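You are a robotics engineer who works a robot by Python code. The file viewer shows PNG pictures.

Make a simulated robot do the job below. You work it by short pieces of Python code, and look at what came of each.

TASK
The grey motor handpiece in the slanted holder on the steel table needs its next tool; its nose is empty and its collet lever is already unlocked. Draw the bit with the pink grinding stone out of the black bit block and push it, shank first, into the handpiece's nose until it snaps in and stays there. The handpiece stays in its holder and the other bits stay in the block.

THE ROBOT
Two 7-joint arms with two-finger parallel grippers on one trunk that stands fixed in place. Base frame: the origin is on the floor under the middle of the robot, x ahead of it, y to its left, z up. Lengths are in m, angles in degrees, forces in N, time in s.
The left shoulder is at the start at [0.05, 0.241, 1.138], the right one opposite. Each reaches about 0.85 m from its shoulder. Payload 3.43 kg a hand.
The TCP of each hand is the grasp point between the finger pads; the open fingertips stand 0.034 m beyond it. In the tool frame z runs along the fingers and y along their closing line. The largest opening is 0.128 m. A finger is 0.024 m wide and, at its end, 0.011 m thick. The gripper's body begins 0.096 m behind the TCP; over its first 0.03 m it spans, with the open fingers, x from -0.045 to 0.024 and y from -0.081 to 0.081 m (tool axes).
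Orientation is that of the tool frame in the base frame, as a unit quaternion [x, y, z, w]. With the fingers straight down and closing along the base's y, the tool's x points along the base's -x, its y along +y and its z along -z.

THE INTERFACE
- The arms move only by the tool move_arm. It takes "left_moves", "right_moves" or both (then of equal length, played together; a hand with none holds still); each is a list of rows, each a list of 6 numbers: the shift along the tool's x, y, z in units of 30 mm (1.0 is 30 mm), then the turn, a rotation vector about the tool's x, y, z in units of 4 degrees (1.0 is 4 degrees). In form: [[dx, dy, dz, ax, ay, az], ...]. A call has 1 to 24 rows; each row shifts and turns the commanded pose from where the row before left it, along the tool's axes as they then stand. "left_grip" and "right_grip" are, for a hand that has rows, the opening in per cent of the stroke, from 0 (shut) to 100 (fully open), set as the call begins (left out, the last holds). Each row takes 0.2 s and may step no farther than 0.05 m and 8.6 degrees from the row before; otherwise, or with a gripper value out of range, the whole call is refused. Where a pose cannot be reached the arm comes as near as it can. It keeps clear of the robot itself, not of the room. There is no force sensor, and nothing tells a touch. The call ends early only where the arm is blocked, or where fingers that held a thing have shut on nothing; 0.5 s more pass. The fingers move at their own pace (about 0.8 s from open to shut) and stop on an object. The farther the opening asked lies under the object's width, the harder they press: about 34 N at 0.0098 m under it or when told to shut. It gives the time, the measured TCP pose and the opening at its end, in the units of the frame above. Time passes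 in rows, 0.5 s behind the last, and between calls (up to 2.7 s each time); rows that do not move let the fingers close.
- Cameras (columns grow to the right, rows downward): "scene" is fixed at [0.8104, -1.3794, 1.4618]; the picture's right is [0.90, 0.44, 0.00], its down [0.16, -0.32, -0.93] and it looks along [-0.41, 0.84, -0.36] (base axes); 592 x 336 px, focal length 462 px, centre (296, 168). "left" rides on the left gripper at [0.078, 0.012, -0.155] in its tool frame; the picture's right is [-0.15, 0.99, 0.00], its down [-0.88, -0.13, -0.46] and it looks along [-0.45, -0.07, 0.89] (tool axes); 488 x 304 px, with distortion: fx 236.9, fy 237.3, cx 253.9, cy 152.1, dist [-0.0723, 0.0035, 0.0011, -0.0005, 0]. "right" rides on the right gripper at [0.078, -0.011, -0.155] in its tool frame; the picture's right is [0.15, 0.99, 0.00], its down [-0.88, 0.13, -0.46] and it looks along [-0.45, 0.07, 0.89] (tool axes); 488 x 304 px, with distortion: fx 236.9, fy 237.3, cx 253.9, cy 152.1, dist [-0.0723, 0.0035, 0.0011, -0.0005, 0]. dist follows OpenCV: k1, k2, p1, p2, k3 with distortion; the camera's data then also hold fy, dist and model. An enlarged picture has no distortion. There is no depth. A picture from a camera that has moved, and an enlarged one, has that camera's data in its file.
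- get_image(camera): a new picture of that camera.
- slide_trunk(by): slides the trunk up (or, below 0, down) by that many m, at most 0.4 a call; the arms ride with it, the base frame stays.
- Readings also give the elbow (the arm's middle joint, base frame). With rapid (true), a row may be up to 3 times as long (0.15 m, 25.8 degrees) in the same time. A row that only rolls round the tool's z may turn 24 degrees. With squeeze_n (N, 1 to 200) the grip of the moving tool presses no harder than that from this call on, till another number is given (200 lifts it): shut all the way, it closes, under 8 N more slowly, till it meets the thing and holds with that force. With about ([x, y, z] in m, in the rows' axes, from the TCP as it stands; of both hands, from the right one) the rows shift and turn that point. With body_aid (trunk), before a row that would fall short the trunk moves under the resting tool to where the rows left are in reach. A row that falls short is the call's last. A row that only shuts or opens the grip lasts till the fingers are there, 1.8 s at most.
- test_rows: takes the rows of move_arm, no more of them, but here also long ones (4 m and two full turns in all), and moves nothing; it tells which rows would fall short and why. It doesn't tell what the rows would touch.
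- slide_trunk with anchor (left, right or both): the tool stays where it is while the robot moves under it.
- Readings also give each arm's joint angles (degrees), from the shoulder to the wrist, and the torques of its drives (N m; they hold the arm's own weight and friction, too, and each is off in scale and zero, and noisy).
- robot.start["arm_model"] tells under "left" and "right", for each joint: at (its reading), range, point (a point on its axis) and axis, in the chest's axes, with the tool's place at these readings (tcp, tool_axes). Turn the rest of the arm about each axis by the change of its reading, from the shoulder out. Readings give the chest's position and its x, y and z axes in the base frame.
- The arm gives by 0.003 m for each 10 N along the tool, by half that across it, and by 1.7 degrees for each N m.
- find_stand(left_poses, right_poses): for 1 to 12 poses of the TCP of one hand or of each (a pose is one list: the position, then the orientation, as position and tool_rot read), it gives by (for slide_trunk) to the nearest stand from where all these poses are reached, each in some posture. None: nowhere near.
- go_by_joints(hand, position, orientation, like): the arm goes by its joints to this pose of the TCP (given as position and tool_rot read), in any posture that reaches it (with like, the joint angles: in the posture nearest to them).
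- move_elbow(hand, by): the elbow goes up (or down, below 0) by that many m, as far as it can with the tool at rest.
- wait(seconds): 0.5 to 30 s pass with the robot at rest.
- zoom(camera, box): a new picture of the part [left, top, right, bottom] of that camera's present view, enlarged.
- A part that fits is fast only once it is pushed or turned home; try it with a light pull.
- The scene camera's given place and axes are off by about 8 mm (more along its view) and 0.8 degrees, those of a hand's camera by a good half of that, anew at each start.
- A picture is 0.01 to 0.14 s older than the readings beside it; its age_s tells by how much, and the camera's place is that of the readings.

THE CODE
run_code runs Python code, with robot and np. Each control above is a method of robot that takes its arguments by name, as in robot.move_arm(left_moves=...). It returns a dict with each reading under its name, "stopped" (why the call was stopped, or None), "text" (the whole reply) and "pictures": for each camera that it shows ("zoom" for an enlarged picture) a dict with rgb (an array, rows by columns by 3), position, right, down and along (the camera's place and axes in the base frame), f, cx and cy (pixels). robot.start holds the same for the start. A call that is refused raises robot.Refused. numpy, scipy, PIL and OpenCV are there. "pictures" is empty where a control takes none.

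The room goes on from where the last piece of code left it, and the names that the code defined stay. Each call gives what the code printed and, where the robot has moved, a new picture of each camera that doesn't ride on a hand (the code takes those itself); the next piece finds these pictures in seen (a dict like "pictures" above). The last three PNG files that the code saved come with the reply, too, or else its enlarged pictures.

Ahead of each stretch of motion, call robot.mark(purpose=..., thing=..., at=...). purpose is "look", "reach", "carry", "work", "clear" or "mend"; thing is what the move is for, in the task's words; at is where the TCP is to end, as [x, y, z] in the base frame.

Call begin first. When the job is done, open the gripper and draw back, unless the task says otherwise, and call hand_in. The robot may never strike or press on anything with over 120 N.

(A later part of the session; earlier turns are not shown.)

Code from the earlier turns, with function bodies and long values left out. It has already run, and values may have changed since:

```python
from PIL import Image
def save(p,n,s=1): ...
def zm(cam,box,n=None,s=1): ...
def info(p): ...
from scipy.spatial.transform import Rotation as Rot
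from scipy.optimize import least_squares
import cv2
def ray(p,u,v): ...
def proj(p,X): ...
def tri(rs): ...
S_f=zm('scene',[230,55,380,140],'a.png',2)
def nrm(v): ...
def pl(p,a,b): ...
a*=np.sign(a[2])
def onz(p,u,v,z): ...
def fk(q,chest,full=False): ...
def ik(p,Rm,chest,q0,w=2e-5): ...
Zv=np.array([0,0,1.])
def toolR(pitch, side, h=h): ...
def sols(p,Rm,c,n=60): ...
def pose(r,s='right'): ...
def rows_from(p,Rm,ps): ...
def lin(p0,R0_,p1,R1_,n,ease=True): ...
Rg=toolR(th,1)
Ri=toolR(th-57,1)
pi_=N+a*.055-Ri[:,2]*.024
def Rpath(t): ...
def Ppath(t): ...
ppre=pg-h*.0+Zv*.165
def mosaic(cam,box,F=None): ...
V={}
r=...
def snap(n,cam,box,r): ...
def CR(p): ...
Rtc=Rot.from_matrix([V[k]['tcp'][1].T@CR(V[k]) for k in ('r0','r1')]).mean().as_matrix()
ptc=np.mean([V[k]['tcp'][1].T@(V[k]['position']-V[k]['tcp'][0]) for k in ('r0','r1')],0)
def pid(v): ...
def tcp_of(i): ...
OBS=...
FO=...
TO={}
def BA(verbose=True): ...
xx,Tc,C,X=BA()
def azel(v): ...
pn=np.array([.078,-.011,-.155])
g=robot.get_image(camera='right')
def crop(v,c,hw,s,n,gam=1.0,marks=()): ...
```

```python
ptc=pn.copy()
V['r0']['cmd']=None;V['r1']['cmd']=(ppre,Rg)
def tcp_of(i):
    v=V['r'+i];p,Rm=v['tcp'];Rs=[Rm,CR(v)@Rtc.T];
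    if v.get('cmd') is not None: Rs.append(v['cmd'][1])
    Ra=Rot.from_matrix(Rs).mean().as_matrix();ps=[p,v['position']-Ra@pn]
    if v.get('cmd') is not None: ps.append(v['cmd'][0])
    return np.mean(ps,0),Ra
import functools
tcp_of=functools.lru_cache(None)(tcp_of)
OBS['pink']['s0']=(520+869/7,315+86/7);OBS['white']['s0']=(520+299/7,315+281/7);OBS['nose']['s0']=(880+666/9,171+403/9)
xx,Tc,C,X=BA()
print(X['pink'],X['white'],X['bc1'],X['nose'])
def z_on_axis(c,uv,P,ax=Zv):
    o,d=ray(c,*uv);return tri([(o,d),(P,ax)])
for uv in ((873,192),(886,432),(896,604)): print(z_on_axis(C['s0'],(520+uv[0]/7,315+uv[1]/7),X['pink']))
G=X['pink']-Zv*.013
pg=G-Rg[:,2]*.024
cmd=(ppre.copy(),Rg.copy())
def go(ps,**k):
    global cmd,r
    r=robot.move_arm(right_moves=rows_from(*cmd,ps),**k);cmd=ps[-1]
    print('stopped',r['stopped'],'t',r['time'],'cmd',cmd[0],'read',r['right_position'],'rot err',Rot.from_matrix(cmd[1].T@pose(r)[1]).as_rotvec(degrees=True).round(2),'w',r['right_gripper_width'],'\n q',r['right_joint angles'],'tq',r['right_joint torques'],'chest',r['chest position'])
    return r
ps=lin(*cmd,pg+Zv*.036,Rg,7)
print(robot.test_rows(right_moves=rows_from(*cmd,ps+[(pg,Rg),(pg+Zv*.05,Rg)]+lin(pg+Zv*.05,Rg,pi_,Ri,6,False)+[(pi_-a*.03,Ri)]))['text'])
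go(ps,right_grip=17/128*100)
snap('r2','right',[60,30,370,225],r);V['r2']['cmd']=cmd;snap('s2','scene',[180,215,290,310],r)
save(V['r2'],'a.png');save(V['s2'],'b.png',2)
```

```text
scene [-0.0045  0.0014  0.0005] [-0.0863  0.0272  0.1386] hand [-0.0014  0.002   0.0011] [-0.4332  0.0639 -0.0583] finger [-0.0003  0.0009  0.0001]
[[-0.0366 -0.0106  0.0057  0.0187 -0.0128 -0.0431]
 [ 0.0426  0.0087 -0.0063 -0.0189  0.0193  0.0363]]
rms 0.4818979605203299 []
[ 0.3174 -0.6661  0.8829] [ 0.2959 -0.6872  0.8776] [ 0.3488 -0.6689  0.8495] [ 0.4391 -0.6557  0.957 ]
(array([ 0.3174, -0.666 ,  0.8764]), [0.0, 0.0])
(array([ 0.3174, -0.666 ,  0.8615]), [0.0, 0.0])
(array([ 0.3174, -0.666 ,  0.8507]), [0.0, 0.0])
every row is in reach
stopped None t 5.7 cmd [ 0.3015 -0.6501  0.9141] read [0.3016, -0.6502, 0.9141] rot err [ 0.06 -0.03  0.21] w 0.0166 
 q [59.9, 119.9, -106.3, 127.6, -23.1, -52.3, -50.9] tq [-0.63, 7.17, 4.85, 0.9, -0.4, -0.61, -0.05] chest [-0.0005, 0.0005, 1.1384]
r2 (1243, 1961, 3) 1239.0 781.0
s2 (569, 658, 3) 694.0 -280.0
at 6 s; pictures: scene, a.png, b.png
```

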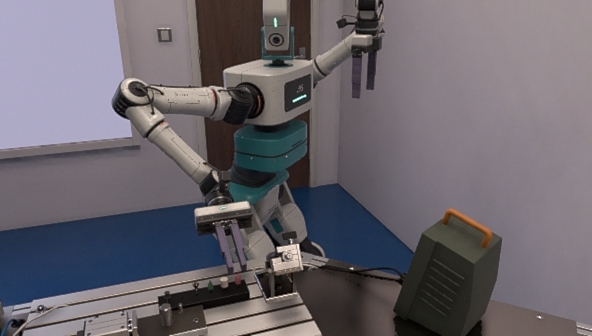

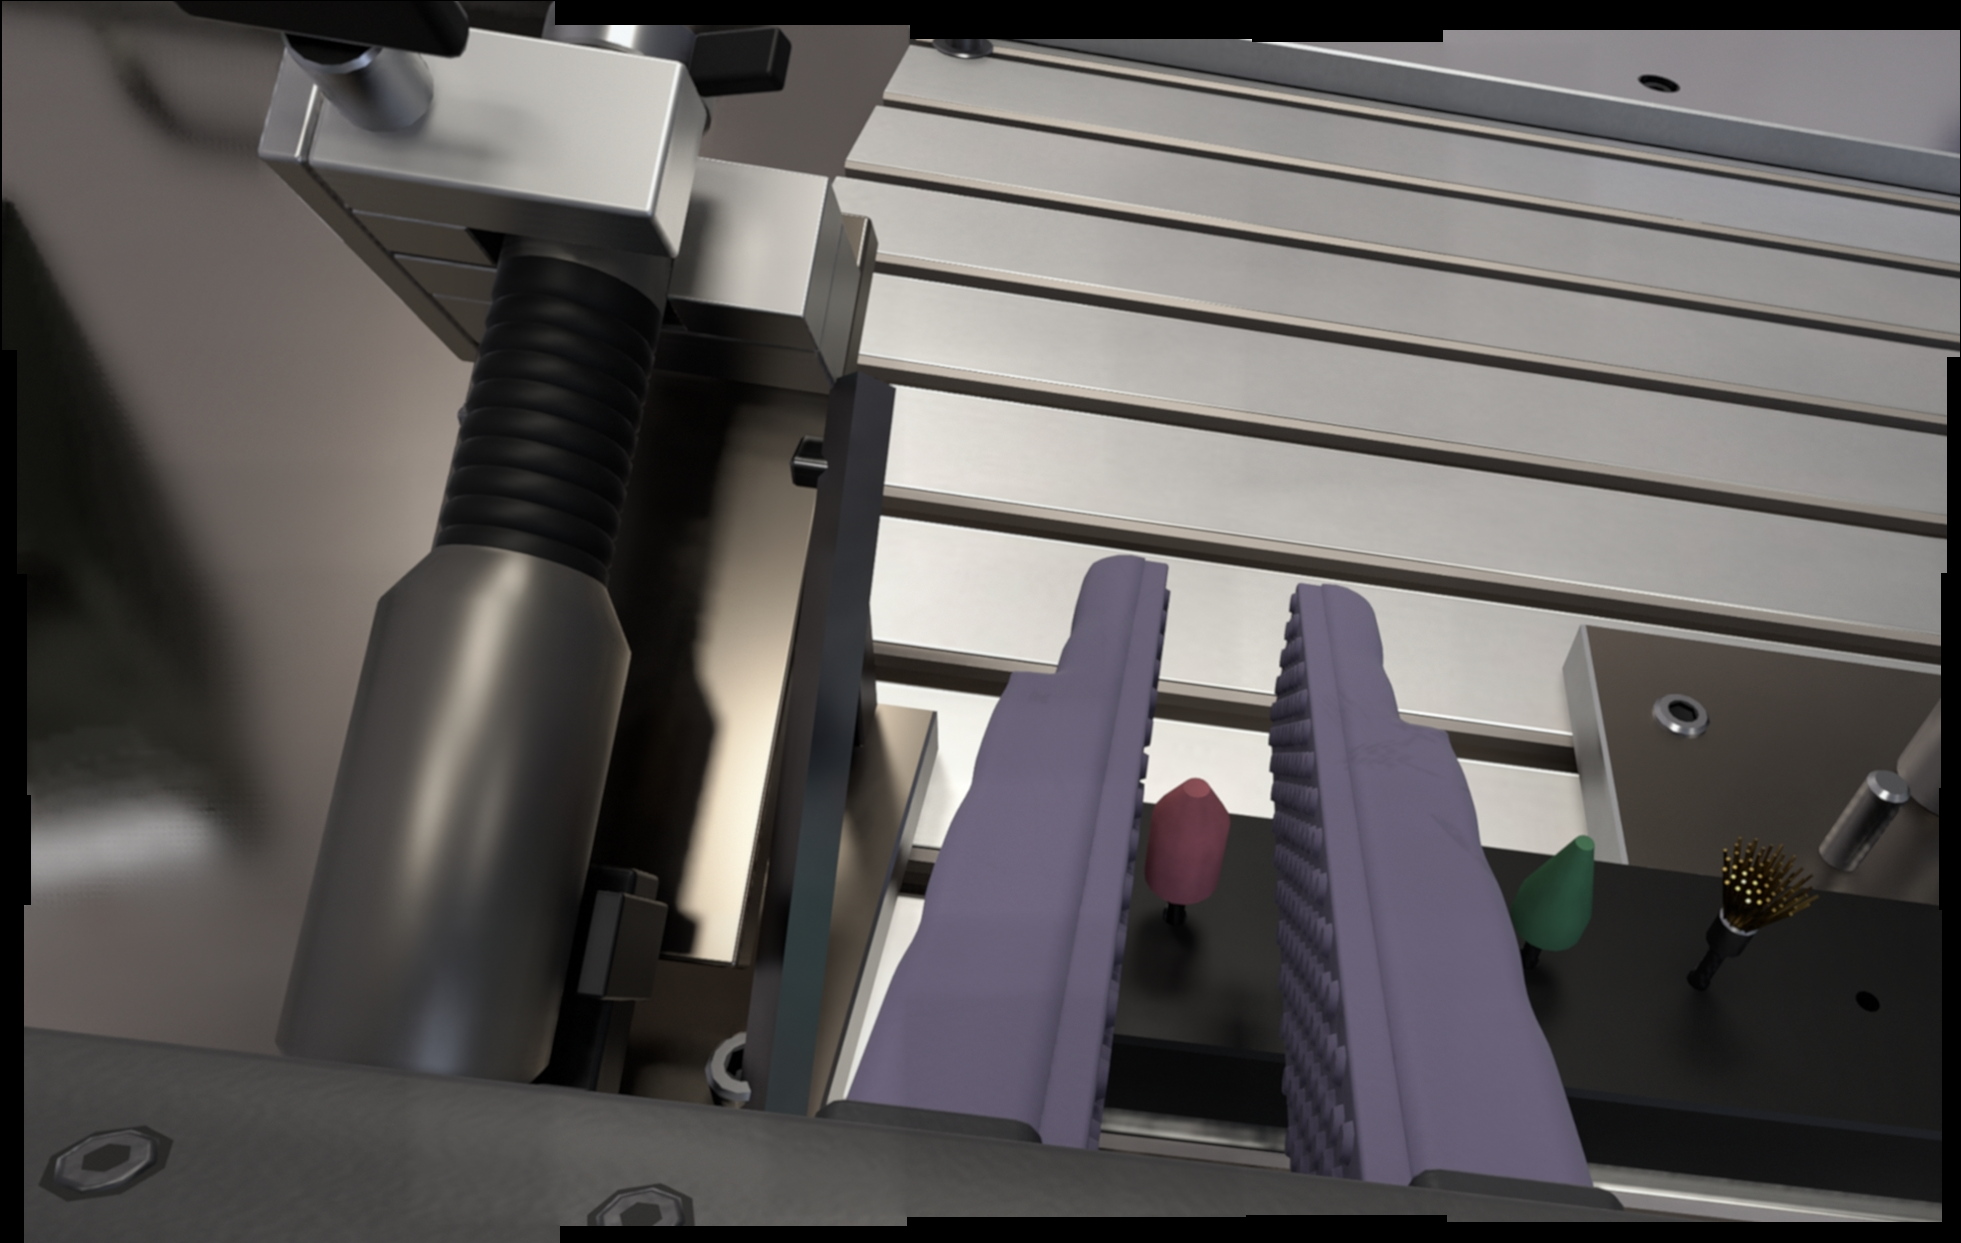

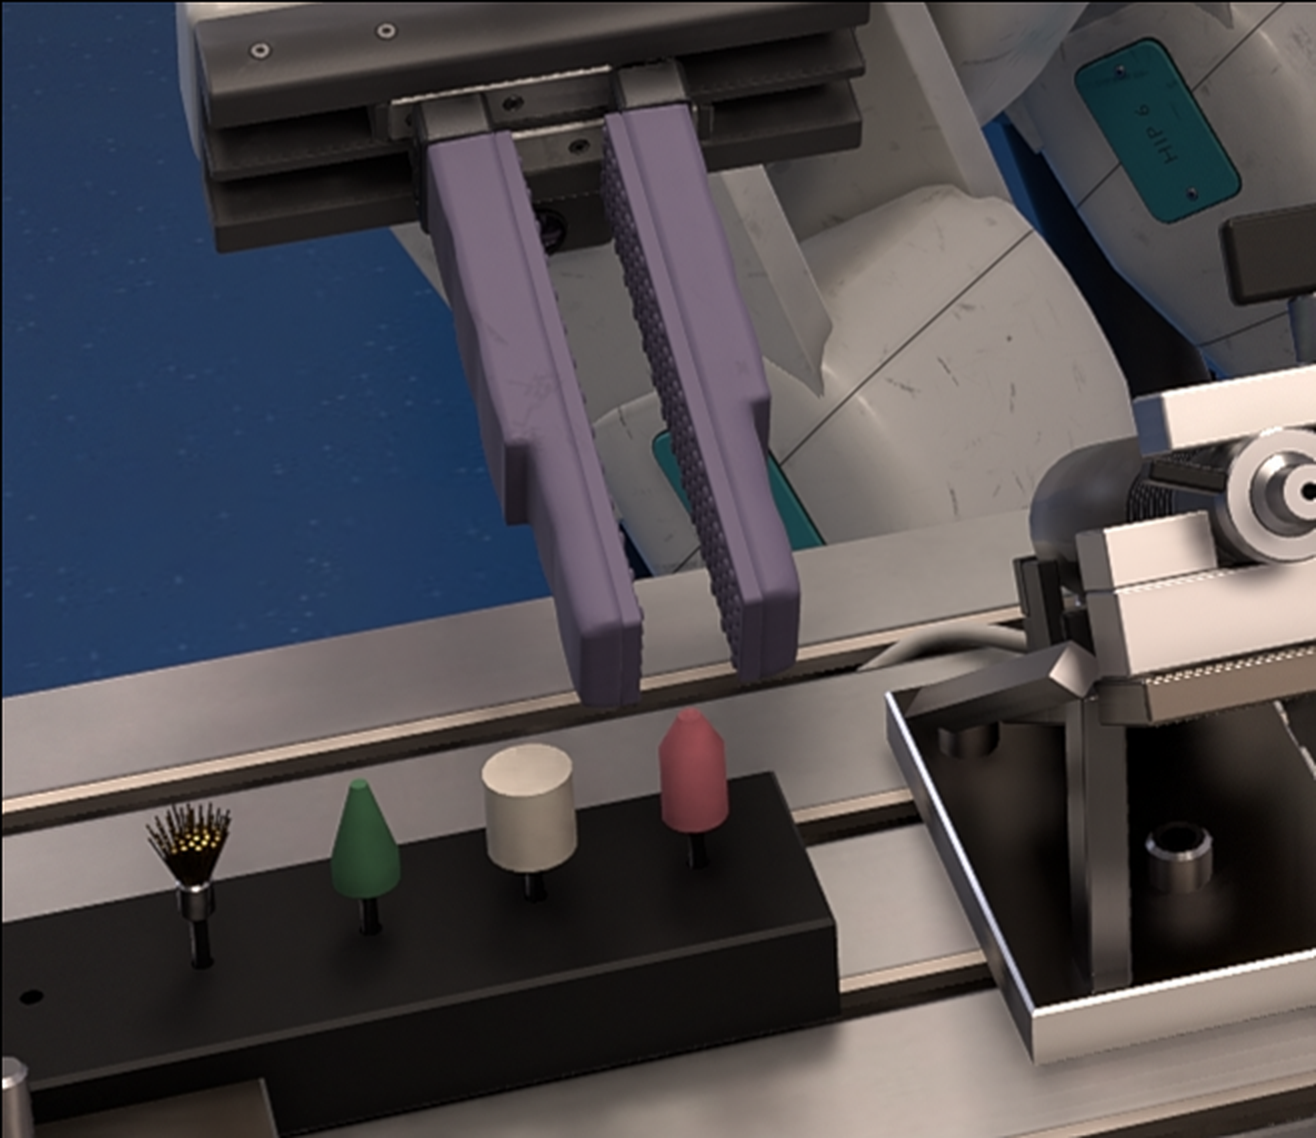

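```python
for n,uv in dict(bush=(1682,713),pin=(1888,786),pl2=(1585,625),hole=(1867.5,1001.5),pink=(1196.5,788),green=(1585.5,843),c1=(683,64),c2=(653,214),c3=(828,178),c4=(803,317),hb=(936,712)).items(): OBS[n]['r2']=uv
FO[(1,-1)].update(r2=(1168,565),s2=(372,300.5));FO[(1,1)].update(r2=(1298,583),s2=(319.5,311));FO[(-1,-1)].update(s2=(370.5,340.5));FO[(-1,1)].update(s2=(319,351))
TO['sc1']={'s1':(267/2,323/2),'s2':(260/2,50/2)};TO['sc2']={'s1':(399/2,308/2),'s2':(386.5/2,31/2)}
xx,Tc,C,X=BA()
p,Rm=Tc['2'];print(p-cmd[0],Rot.from_matrix(cmd[1].T@Rm).as_rotvec(degrees=True))
for n in ('pink','white','green','bc1','nose'): print(n,X[n],Rm.T@(X[n]-p))
print('grasp point in tool after 36 mm descent',Rm.T@(X['pink']-Zv*.013-(p-Zv*.036)))
print(azel(X['c1']-X['c2']),azel(X['c3']-X['c4']),azel(X['pl2']-X['pl1']),azel(X['bc1']-X['bc2']))
def mid(c,u1,u2): return nrm(ray(c,*u1)[1]+ray(c,*u2)[1])
# axis planes from silhouette lines of the motor body
def axplane(c,l1,l2):
    n1=pl(c,*l1);n2=pl(c,*l2);n2*=np.sign(n1@n2);return nrm(n1+n2)
crop('s0',(880,220),(100,60),6,'a.png',.7)
crop('r0',(930,780),(300,230),2,'b.png',.6)
crop('r2',(1190,850),(90,90),5,'c.png',.6)
```

```text
scene [-0.0059  0.0014 -0.0006] [-0.0352  0.0998  0.1397] hand [-0.0015  0.0022  0.001 ] [-0.4196  0.0264 -0.0551] finger [-0.0003  0.0009  0.    ]
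[[ 0.0272  0.0343 -0.001   0.0409 -0.0307 -0.0341]
 [ 0.2459  0.0823  0.0692 -0.0329  0.0286 -0.0042]
 [-0.2765 -0.1213 -0.0672  0.0123 -0.0281  0.0559]]
rms 0.5834226755141434 [(('c2', 'r0'), array([-3.4, -0.4])), (('c2', 'r2'), array([-2.3,  0.4]))]
[-0.0005 -0.0001  0.0002] [0.1415 0.0078 0.1304]
pink [ 0.3175 -0.6656  0.8832] [-0.0215 -0.0007  0.0319]
white [ 0.296  -0.6869  0.878 ] [-0.0263  0.0296  0.0336]
green [ 0.2748 -0.7082  0.882 ] [-0.0224  0.0596  0.0323]
bc1 [ 0.3488 -0.6687  0.8499] [-0.0445 -0.0206  0.0662]
nose [ 0.439  -0.6555  0.9572] [ 0.0747 -0.0942  0.0805]
grasp point in tool after 36 mm descent [ 0.0001 -0.0008  0.024 ]
(np.float64(-44.99), np.float64(31.2)) (np.float64(-45.34), np.float64(33.64)) (np.float64(-45.64), np.float64(-1.41)) (np.float64(-44.43), np.float64(-0.98))
a.png origin 780 160 scale 6
b.png origin 630 550 scale 2
c.png origin 1100 760 scale 5
at 6 s; pictures: a.png, b.png, c.png
```

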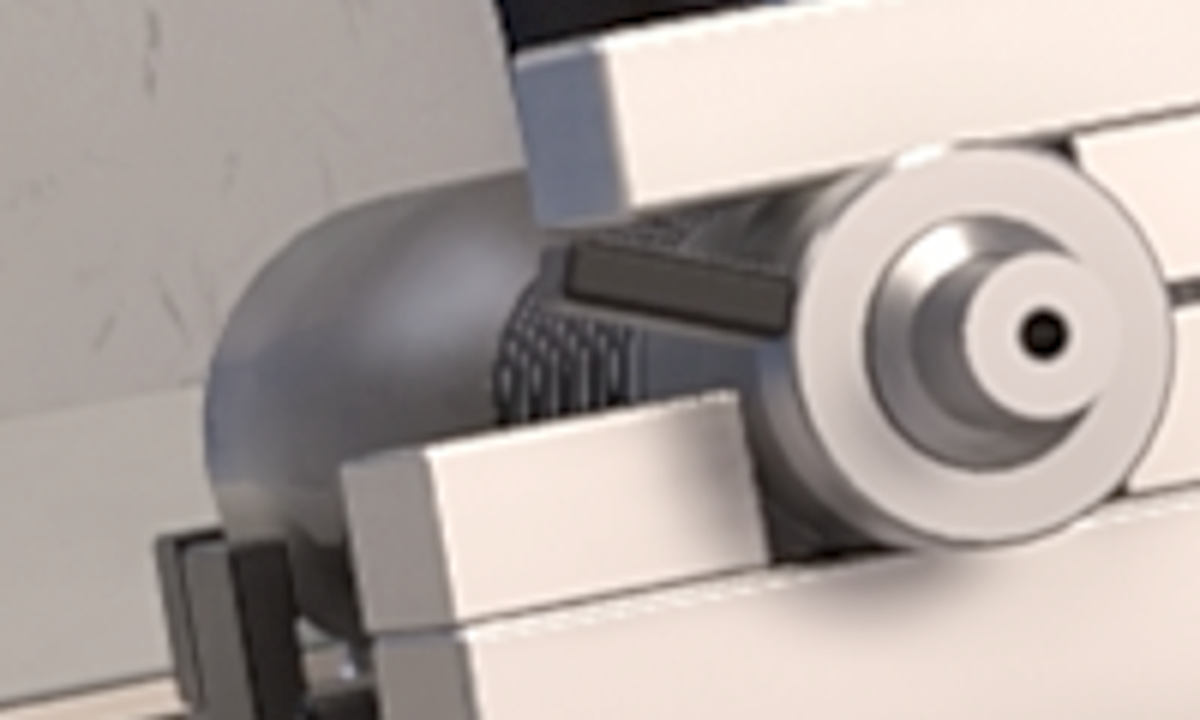

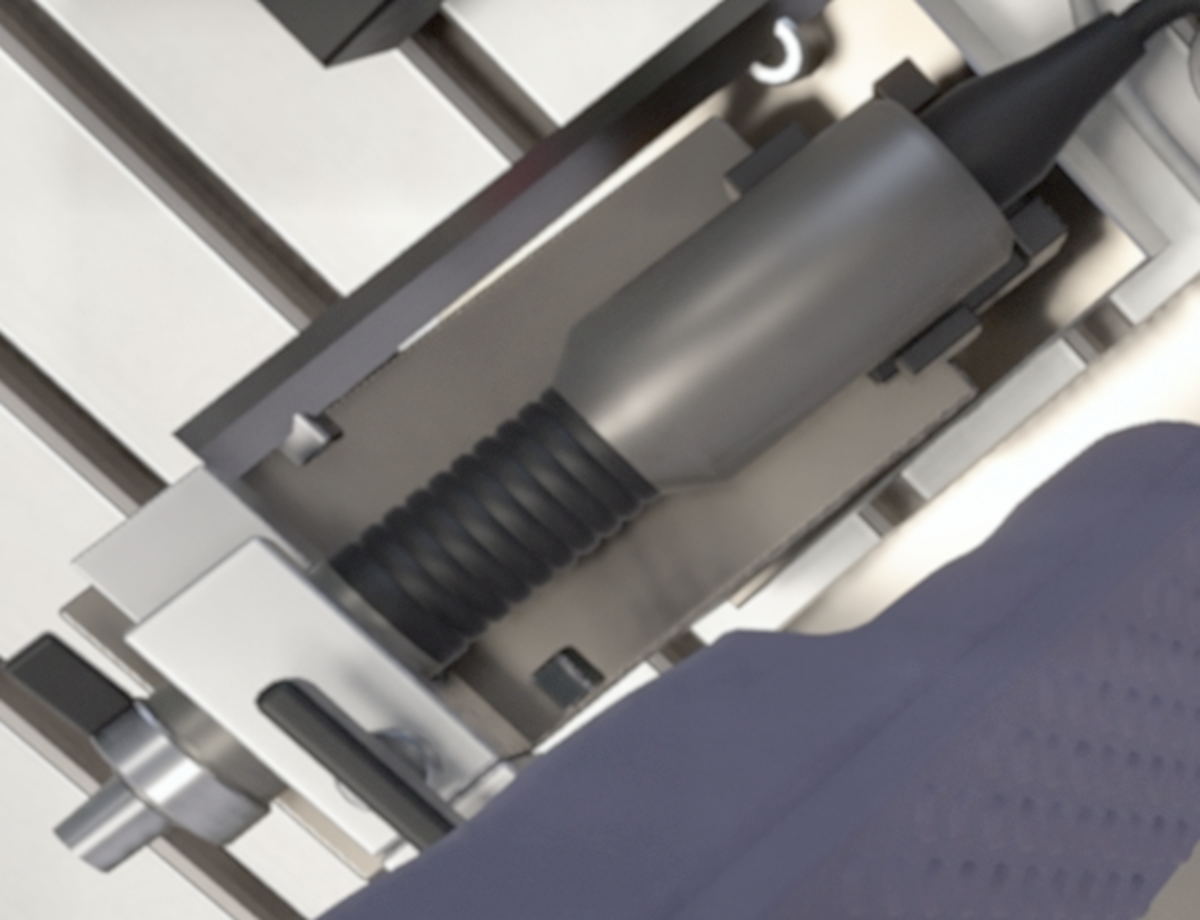

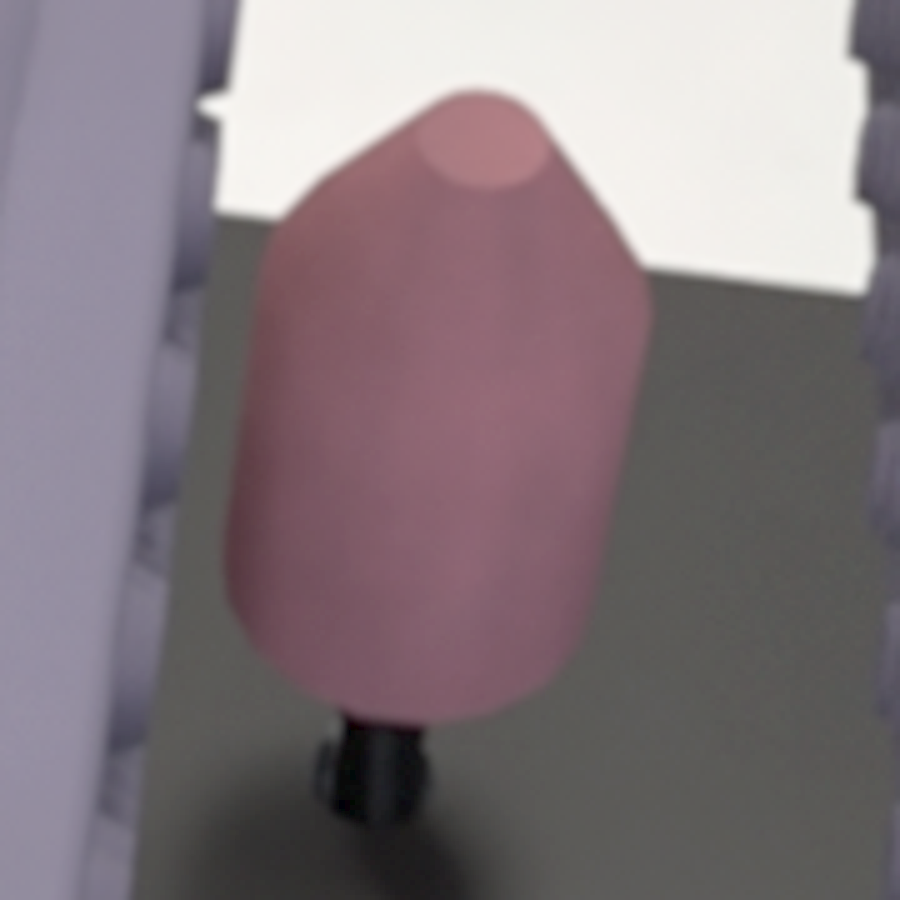

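```python
def o2(o,s): return lambda u,v:(o[0]+u/s,o[1]+v/s)
f0=o2((630,550),2)
def axis_est():
    nA=axplane(C['r0'],(f0(575,327),f0(872,102)),(f0(735,472),f0(1008,258)))
    nB=axplane(C['r2'],((378,604),(276,1040)),((630,660),(549,1060)))
    nS=pl(C['s0'],OBS['nose']['s0'],(780+440/6,160+420/6))
    nA2=nrm(np.cross(mid(C['r0'],f0(55,829),f0(107,871)),mid(C['r0'],f0(876,99),f0(1013,254))))
    for u,v in ((nA,nB),(nA,nS),(nB,nS),(nA2,nS),(nA2,nB)):
        d=nrm(np.cross(u,v));print(azel(d*np.sign(d[2])))
axis_est()
pg=cmd[0]-Zv*.036-Rg[:,1]*.0008
robot.mark(purpose='reach',thing='bit with the pink grinding stone',at=[float(x) for x in pg])
go(lin(*cmd,pg,Rg,5))
snap('r3','right',[60,0,370,225],r);V['r3']['cmd']=cmd;snap('s3','scene',[180,215,290,310],r)
save(V['r3'],'a.png');save(V['s3'],'b.png',2)
```

```text
(np.float64(-45.66), np.float64(33.4))
(np.float64(-45.75), np.float64(32.58))
(np.float64(-45.2), np.float64(32.56))
(np.float64(-45.48), np.float64(32.57))
(np.float64(-45.43), np.float64(32.99))
stopped None t 7.1 cmd [ 0.3021 -0.6495  0.8781] read [0.3008, -0.6507, 0.8789] rot err [ 0.2  -0.18  0.12] w 0.0166 
 q [60.2, 114.2, -112.4, 123.7, -28.2, -56.2, -45.4] tq [0.38, 6.75, 4.05, 0.7, -0.41, -0.79, 0.02] chest [-0.0005, 0.0005, 1.1383]
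r3 (1450, 2004, 3) 1266.0 988.0
s3 (569, 658, 3) 694.0 -280.0
at 7 s; pictures: scene, b.png
```

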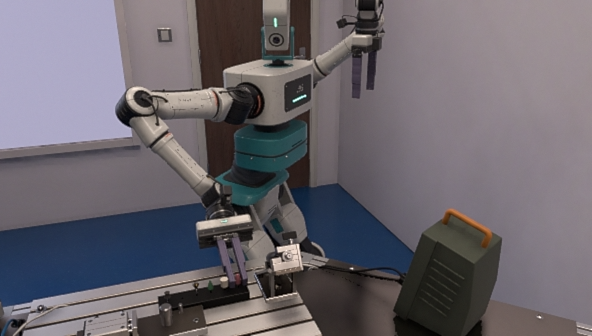

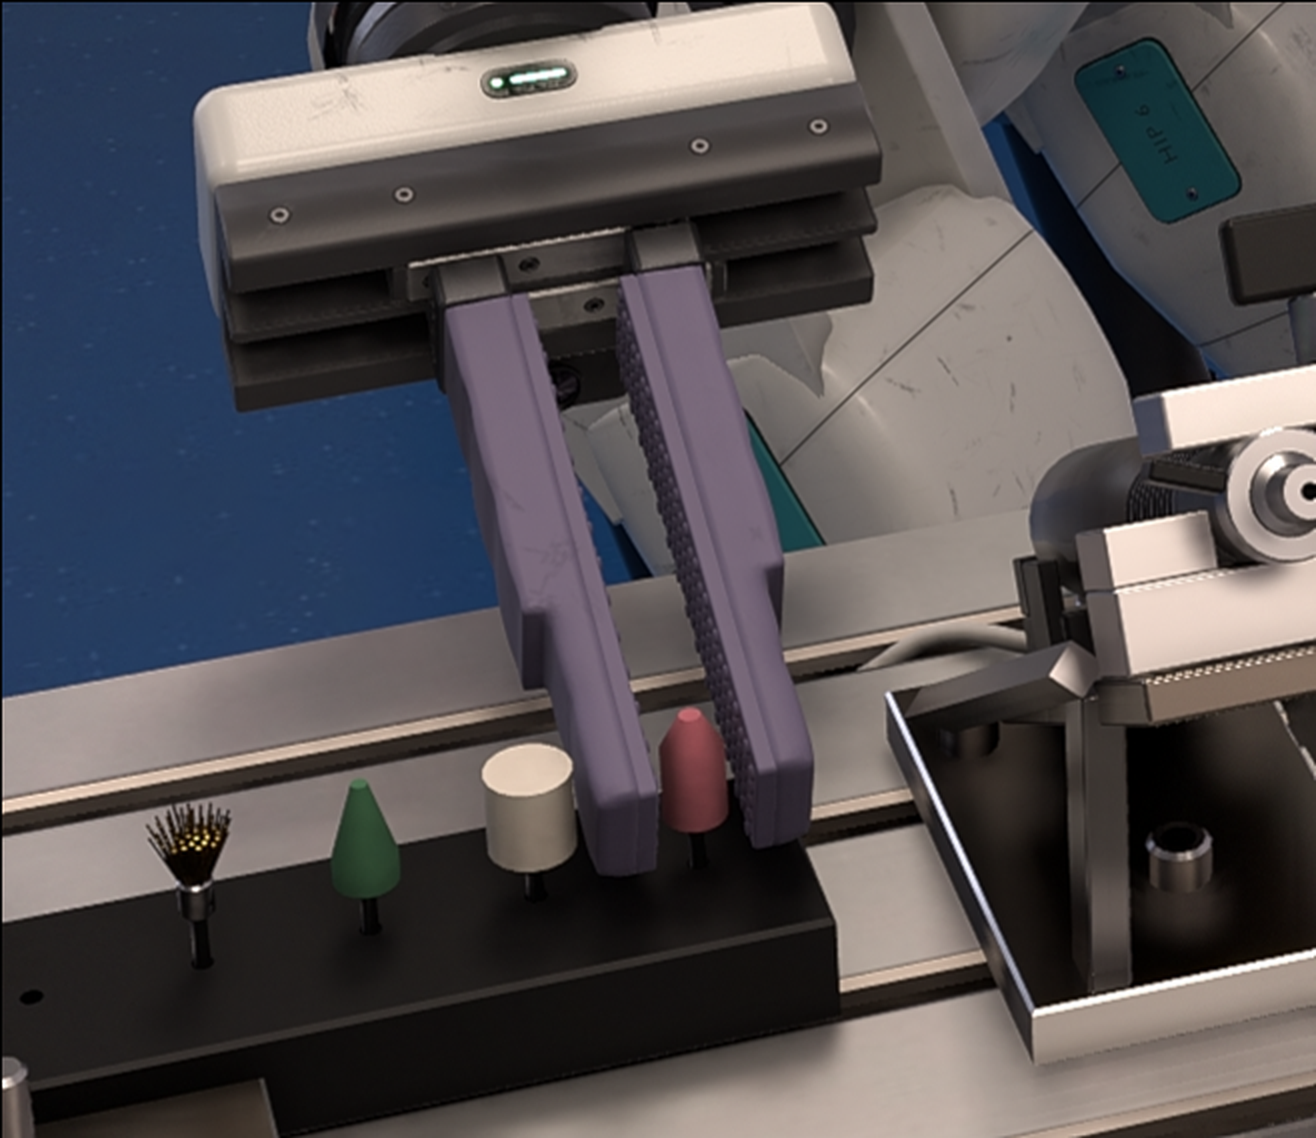

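```python
Image.fromarray(V['r3']['rgb'][:1000,:1000]).save('a.png');Image.fromarray(V['r3']['rgb'][500:1300,1000:]).save('b.png')
```

```text
at 7 s; pictures: a.png, b.png
```

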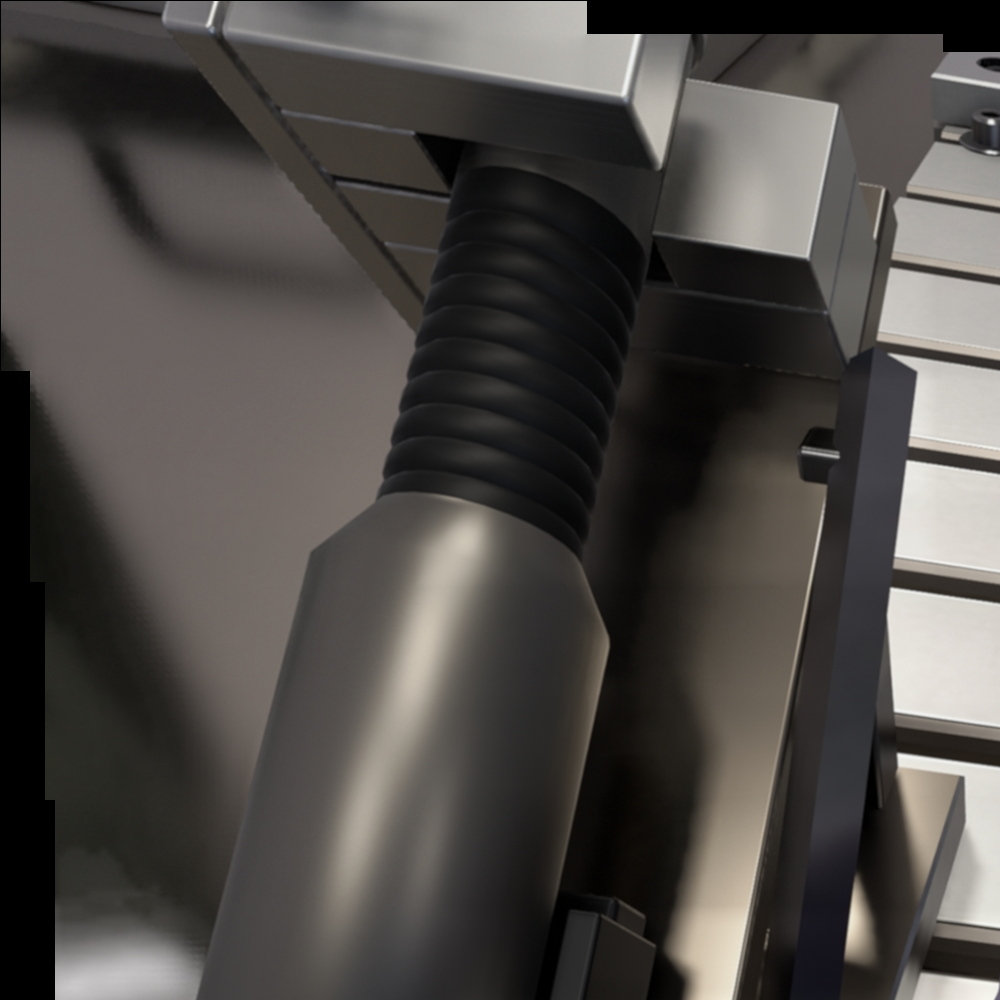

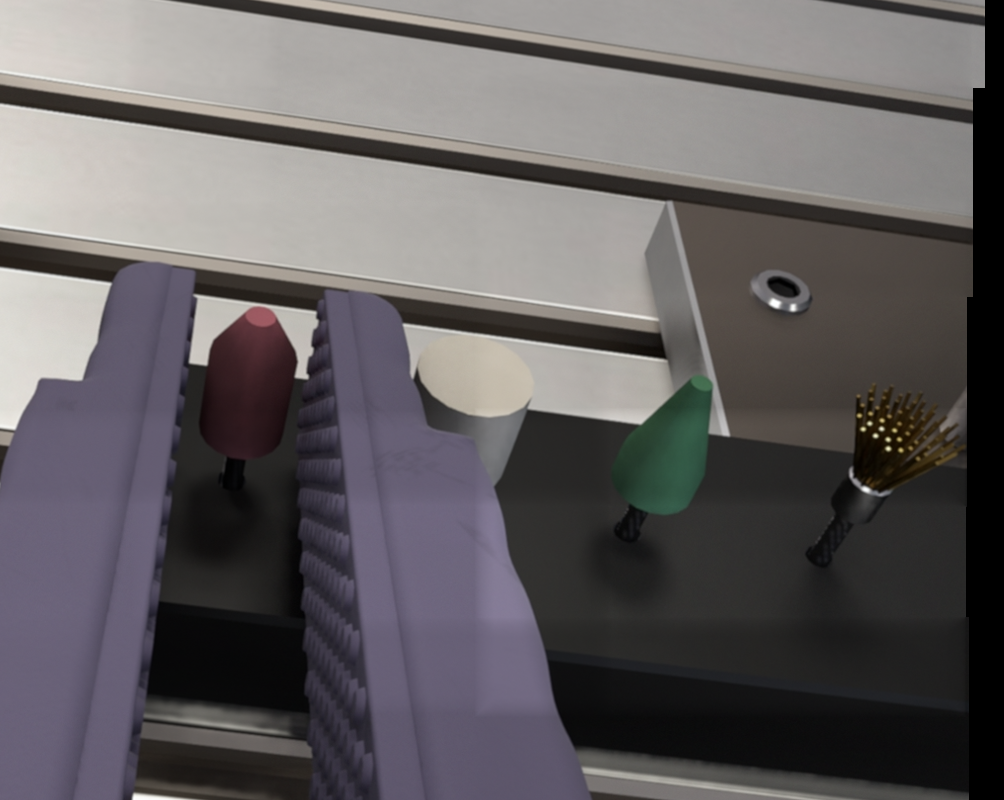

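```python
for n,uv in dict(bush=(1782.5,788),pl2=(1670,701),pink=(1260,817),white=(1475,875),green=(1701,883.5),c2=(627,100),c3=(837,105),c4=(809,260),hb=(964,777)).items(): OBS[n]['r3']=uv
del OBS['c2']['r0']
FO[(1,-1)].update(r3=(1195,771),s3=(378,385.5));FO[(1,1)].update(r3=(1325,791),s3=(327,397))
TO['sc1']['s3']=(140,107.5);TO['sc2']['s3']=(202,97.3);TO['sc3']={'s1':(713/2,272/2),'s3':(350,73)};TO['sc4']={'s1':(839/2,258/2),'s3':(819/2,126.5/2)}
robot.mark(purpose='work',thing='bit with the pink grinding stone',at=[float(x) for x in pg+Zv*.04])
go([cmd],right_grip=0)
snap('r4','right',[200,110,320,200],r);V['r4']['cmd']=cmd
if 0.007<r['right_gripper_width']<0.0135:
    go(lin(*cmd,pg+Zv*.04,Rg,6))
    snap('r5','right',[60,30,370,225],r);V['r5']['cmd']=cmd;snap('s5','scene',[180,205,290,310],r)
    crop('r5',(1230,700),(200,200),2,'a.png',.7);save(V['s5'],'b.png',2)
save(V['r4'],'c.png')
```

```text
stopped None t 7.8 cmd [ 0.3021 -0.6495  0.8781] read [0.3008, -0.6507, 0.8789] rot err [ 0.2  -0.18  0.12] w 0.0105 
 q [60.2, 114.2, -112.4, 123.7, -28.2, -56.2, -45.4] tq [0.34, 7.09, 4.3, 1.03, -0.4, -0.72, -0.02] chest [-0.0005, 0.0005, 1.1383]
r4 (537, 715, 3) 321.0 252.0
stopped None t 9.5 cmd [ 0.3021 -0.6495  0.9181] read [0.3029, -0.649, 0.9177] rot err [ 0.05 -0.17  0.15] w 0.0105 
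 q [60.3, 120.4, -105.8, 128.1, -22.1, -52.0, -52.0] tq [-0.93, 7.46, 4.79, 1.03, -0.38, -0.68, -0.05] chest [-0.0005, 0.0004, 1.1385]
r5 (1243, 1961, 3) 1239.0 781.0
s5 (629, 658, 3) 694.0 -220.0
a.png origin 1030 500 scale 2
at 9 s; pictures: scene, a.png, b.png, c.png
```

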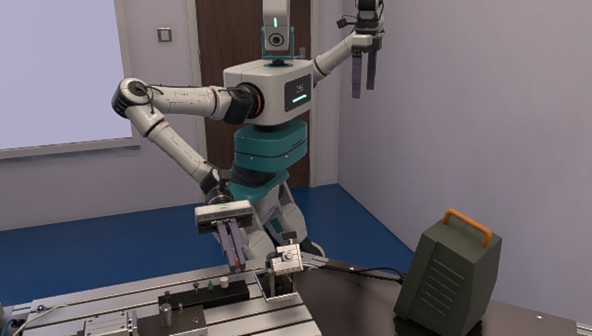

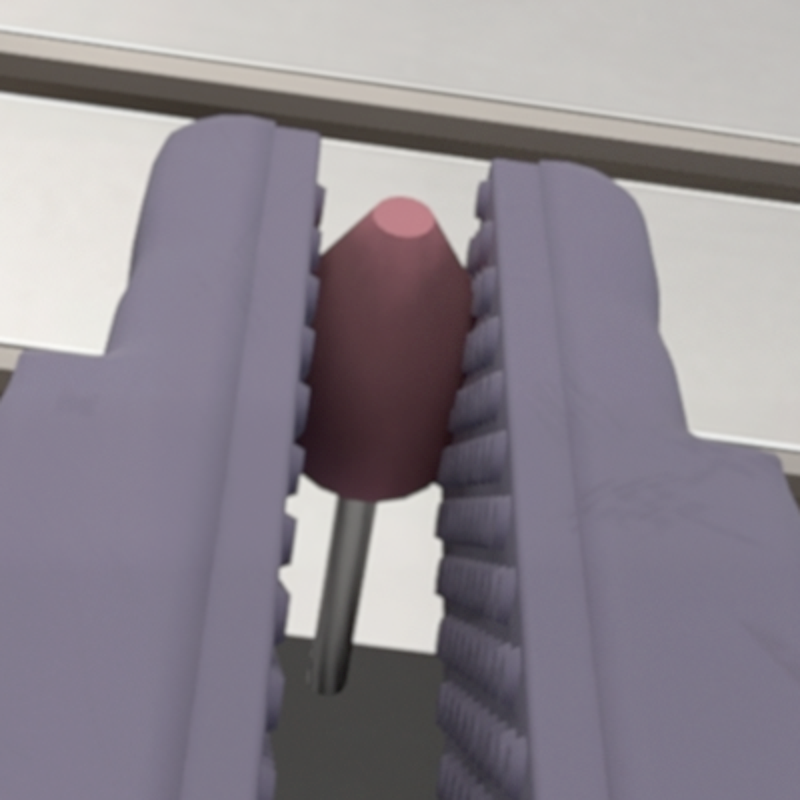

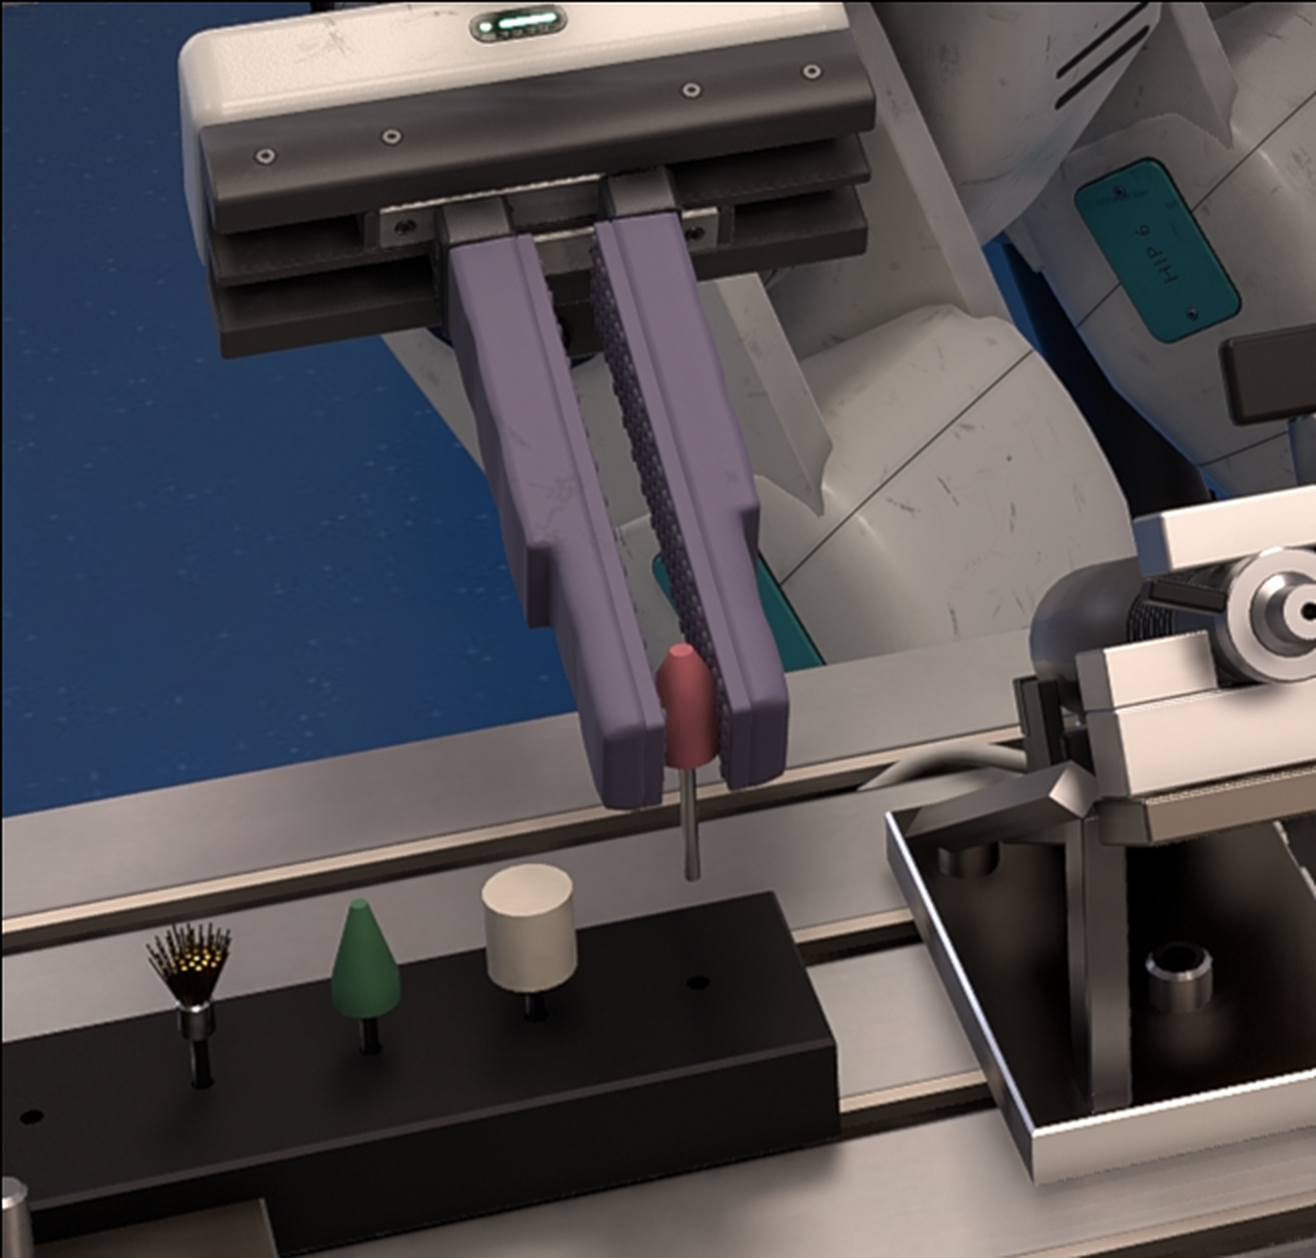

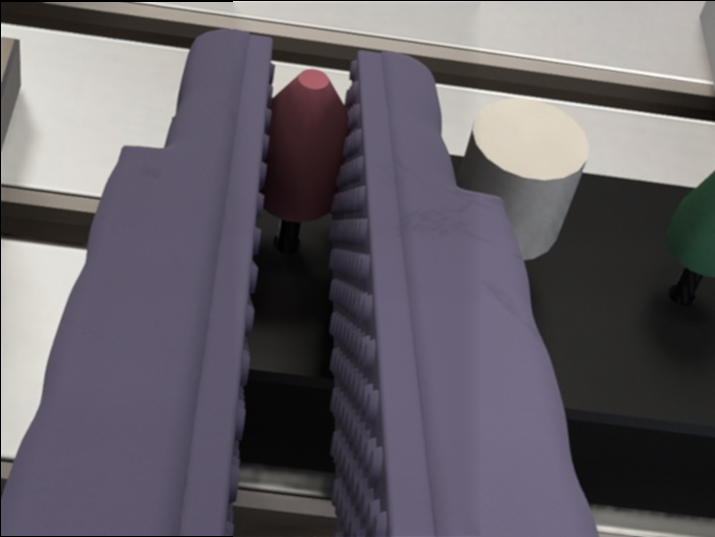

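```python
crop('s5',(344,380),(40,70),8,'a.png',.7)
crop('r5',(1205,800),(50,60),9,'b.png',.6)
save(V['r5'],'c.png') 
Image.fromarray(V['r5']['rgb']//4*4).save('c.png',optimize=True)
```

```text
a.png origin 304 310 scale 8
b.png origin 1155 740 scale 9
at 9 s; pictures: a.png, b.png, c.png
```

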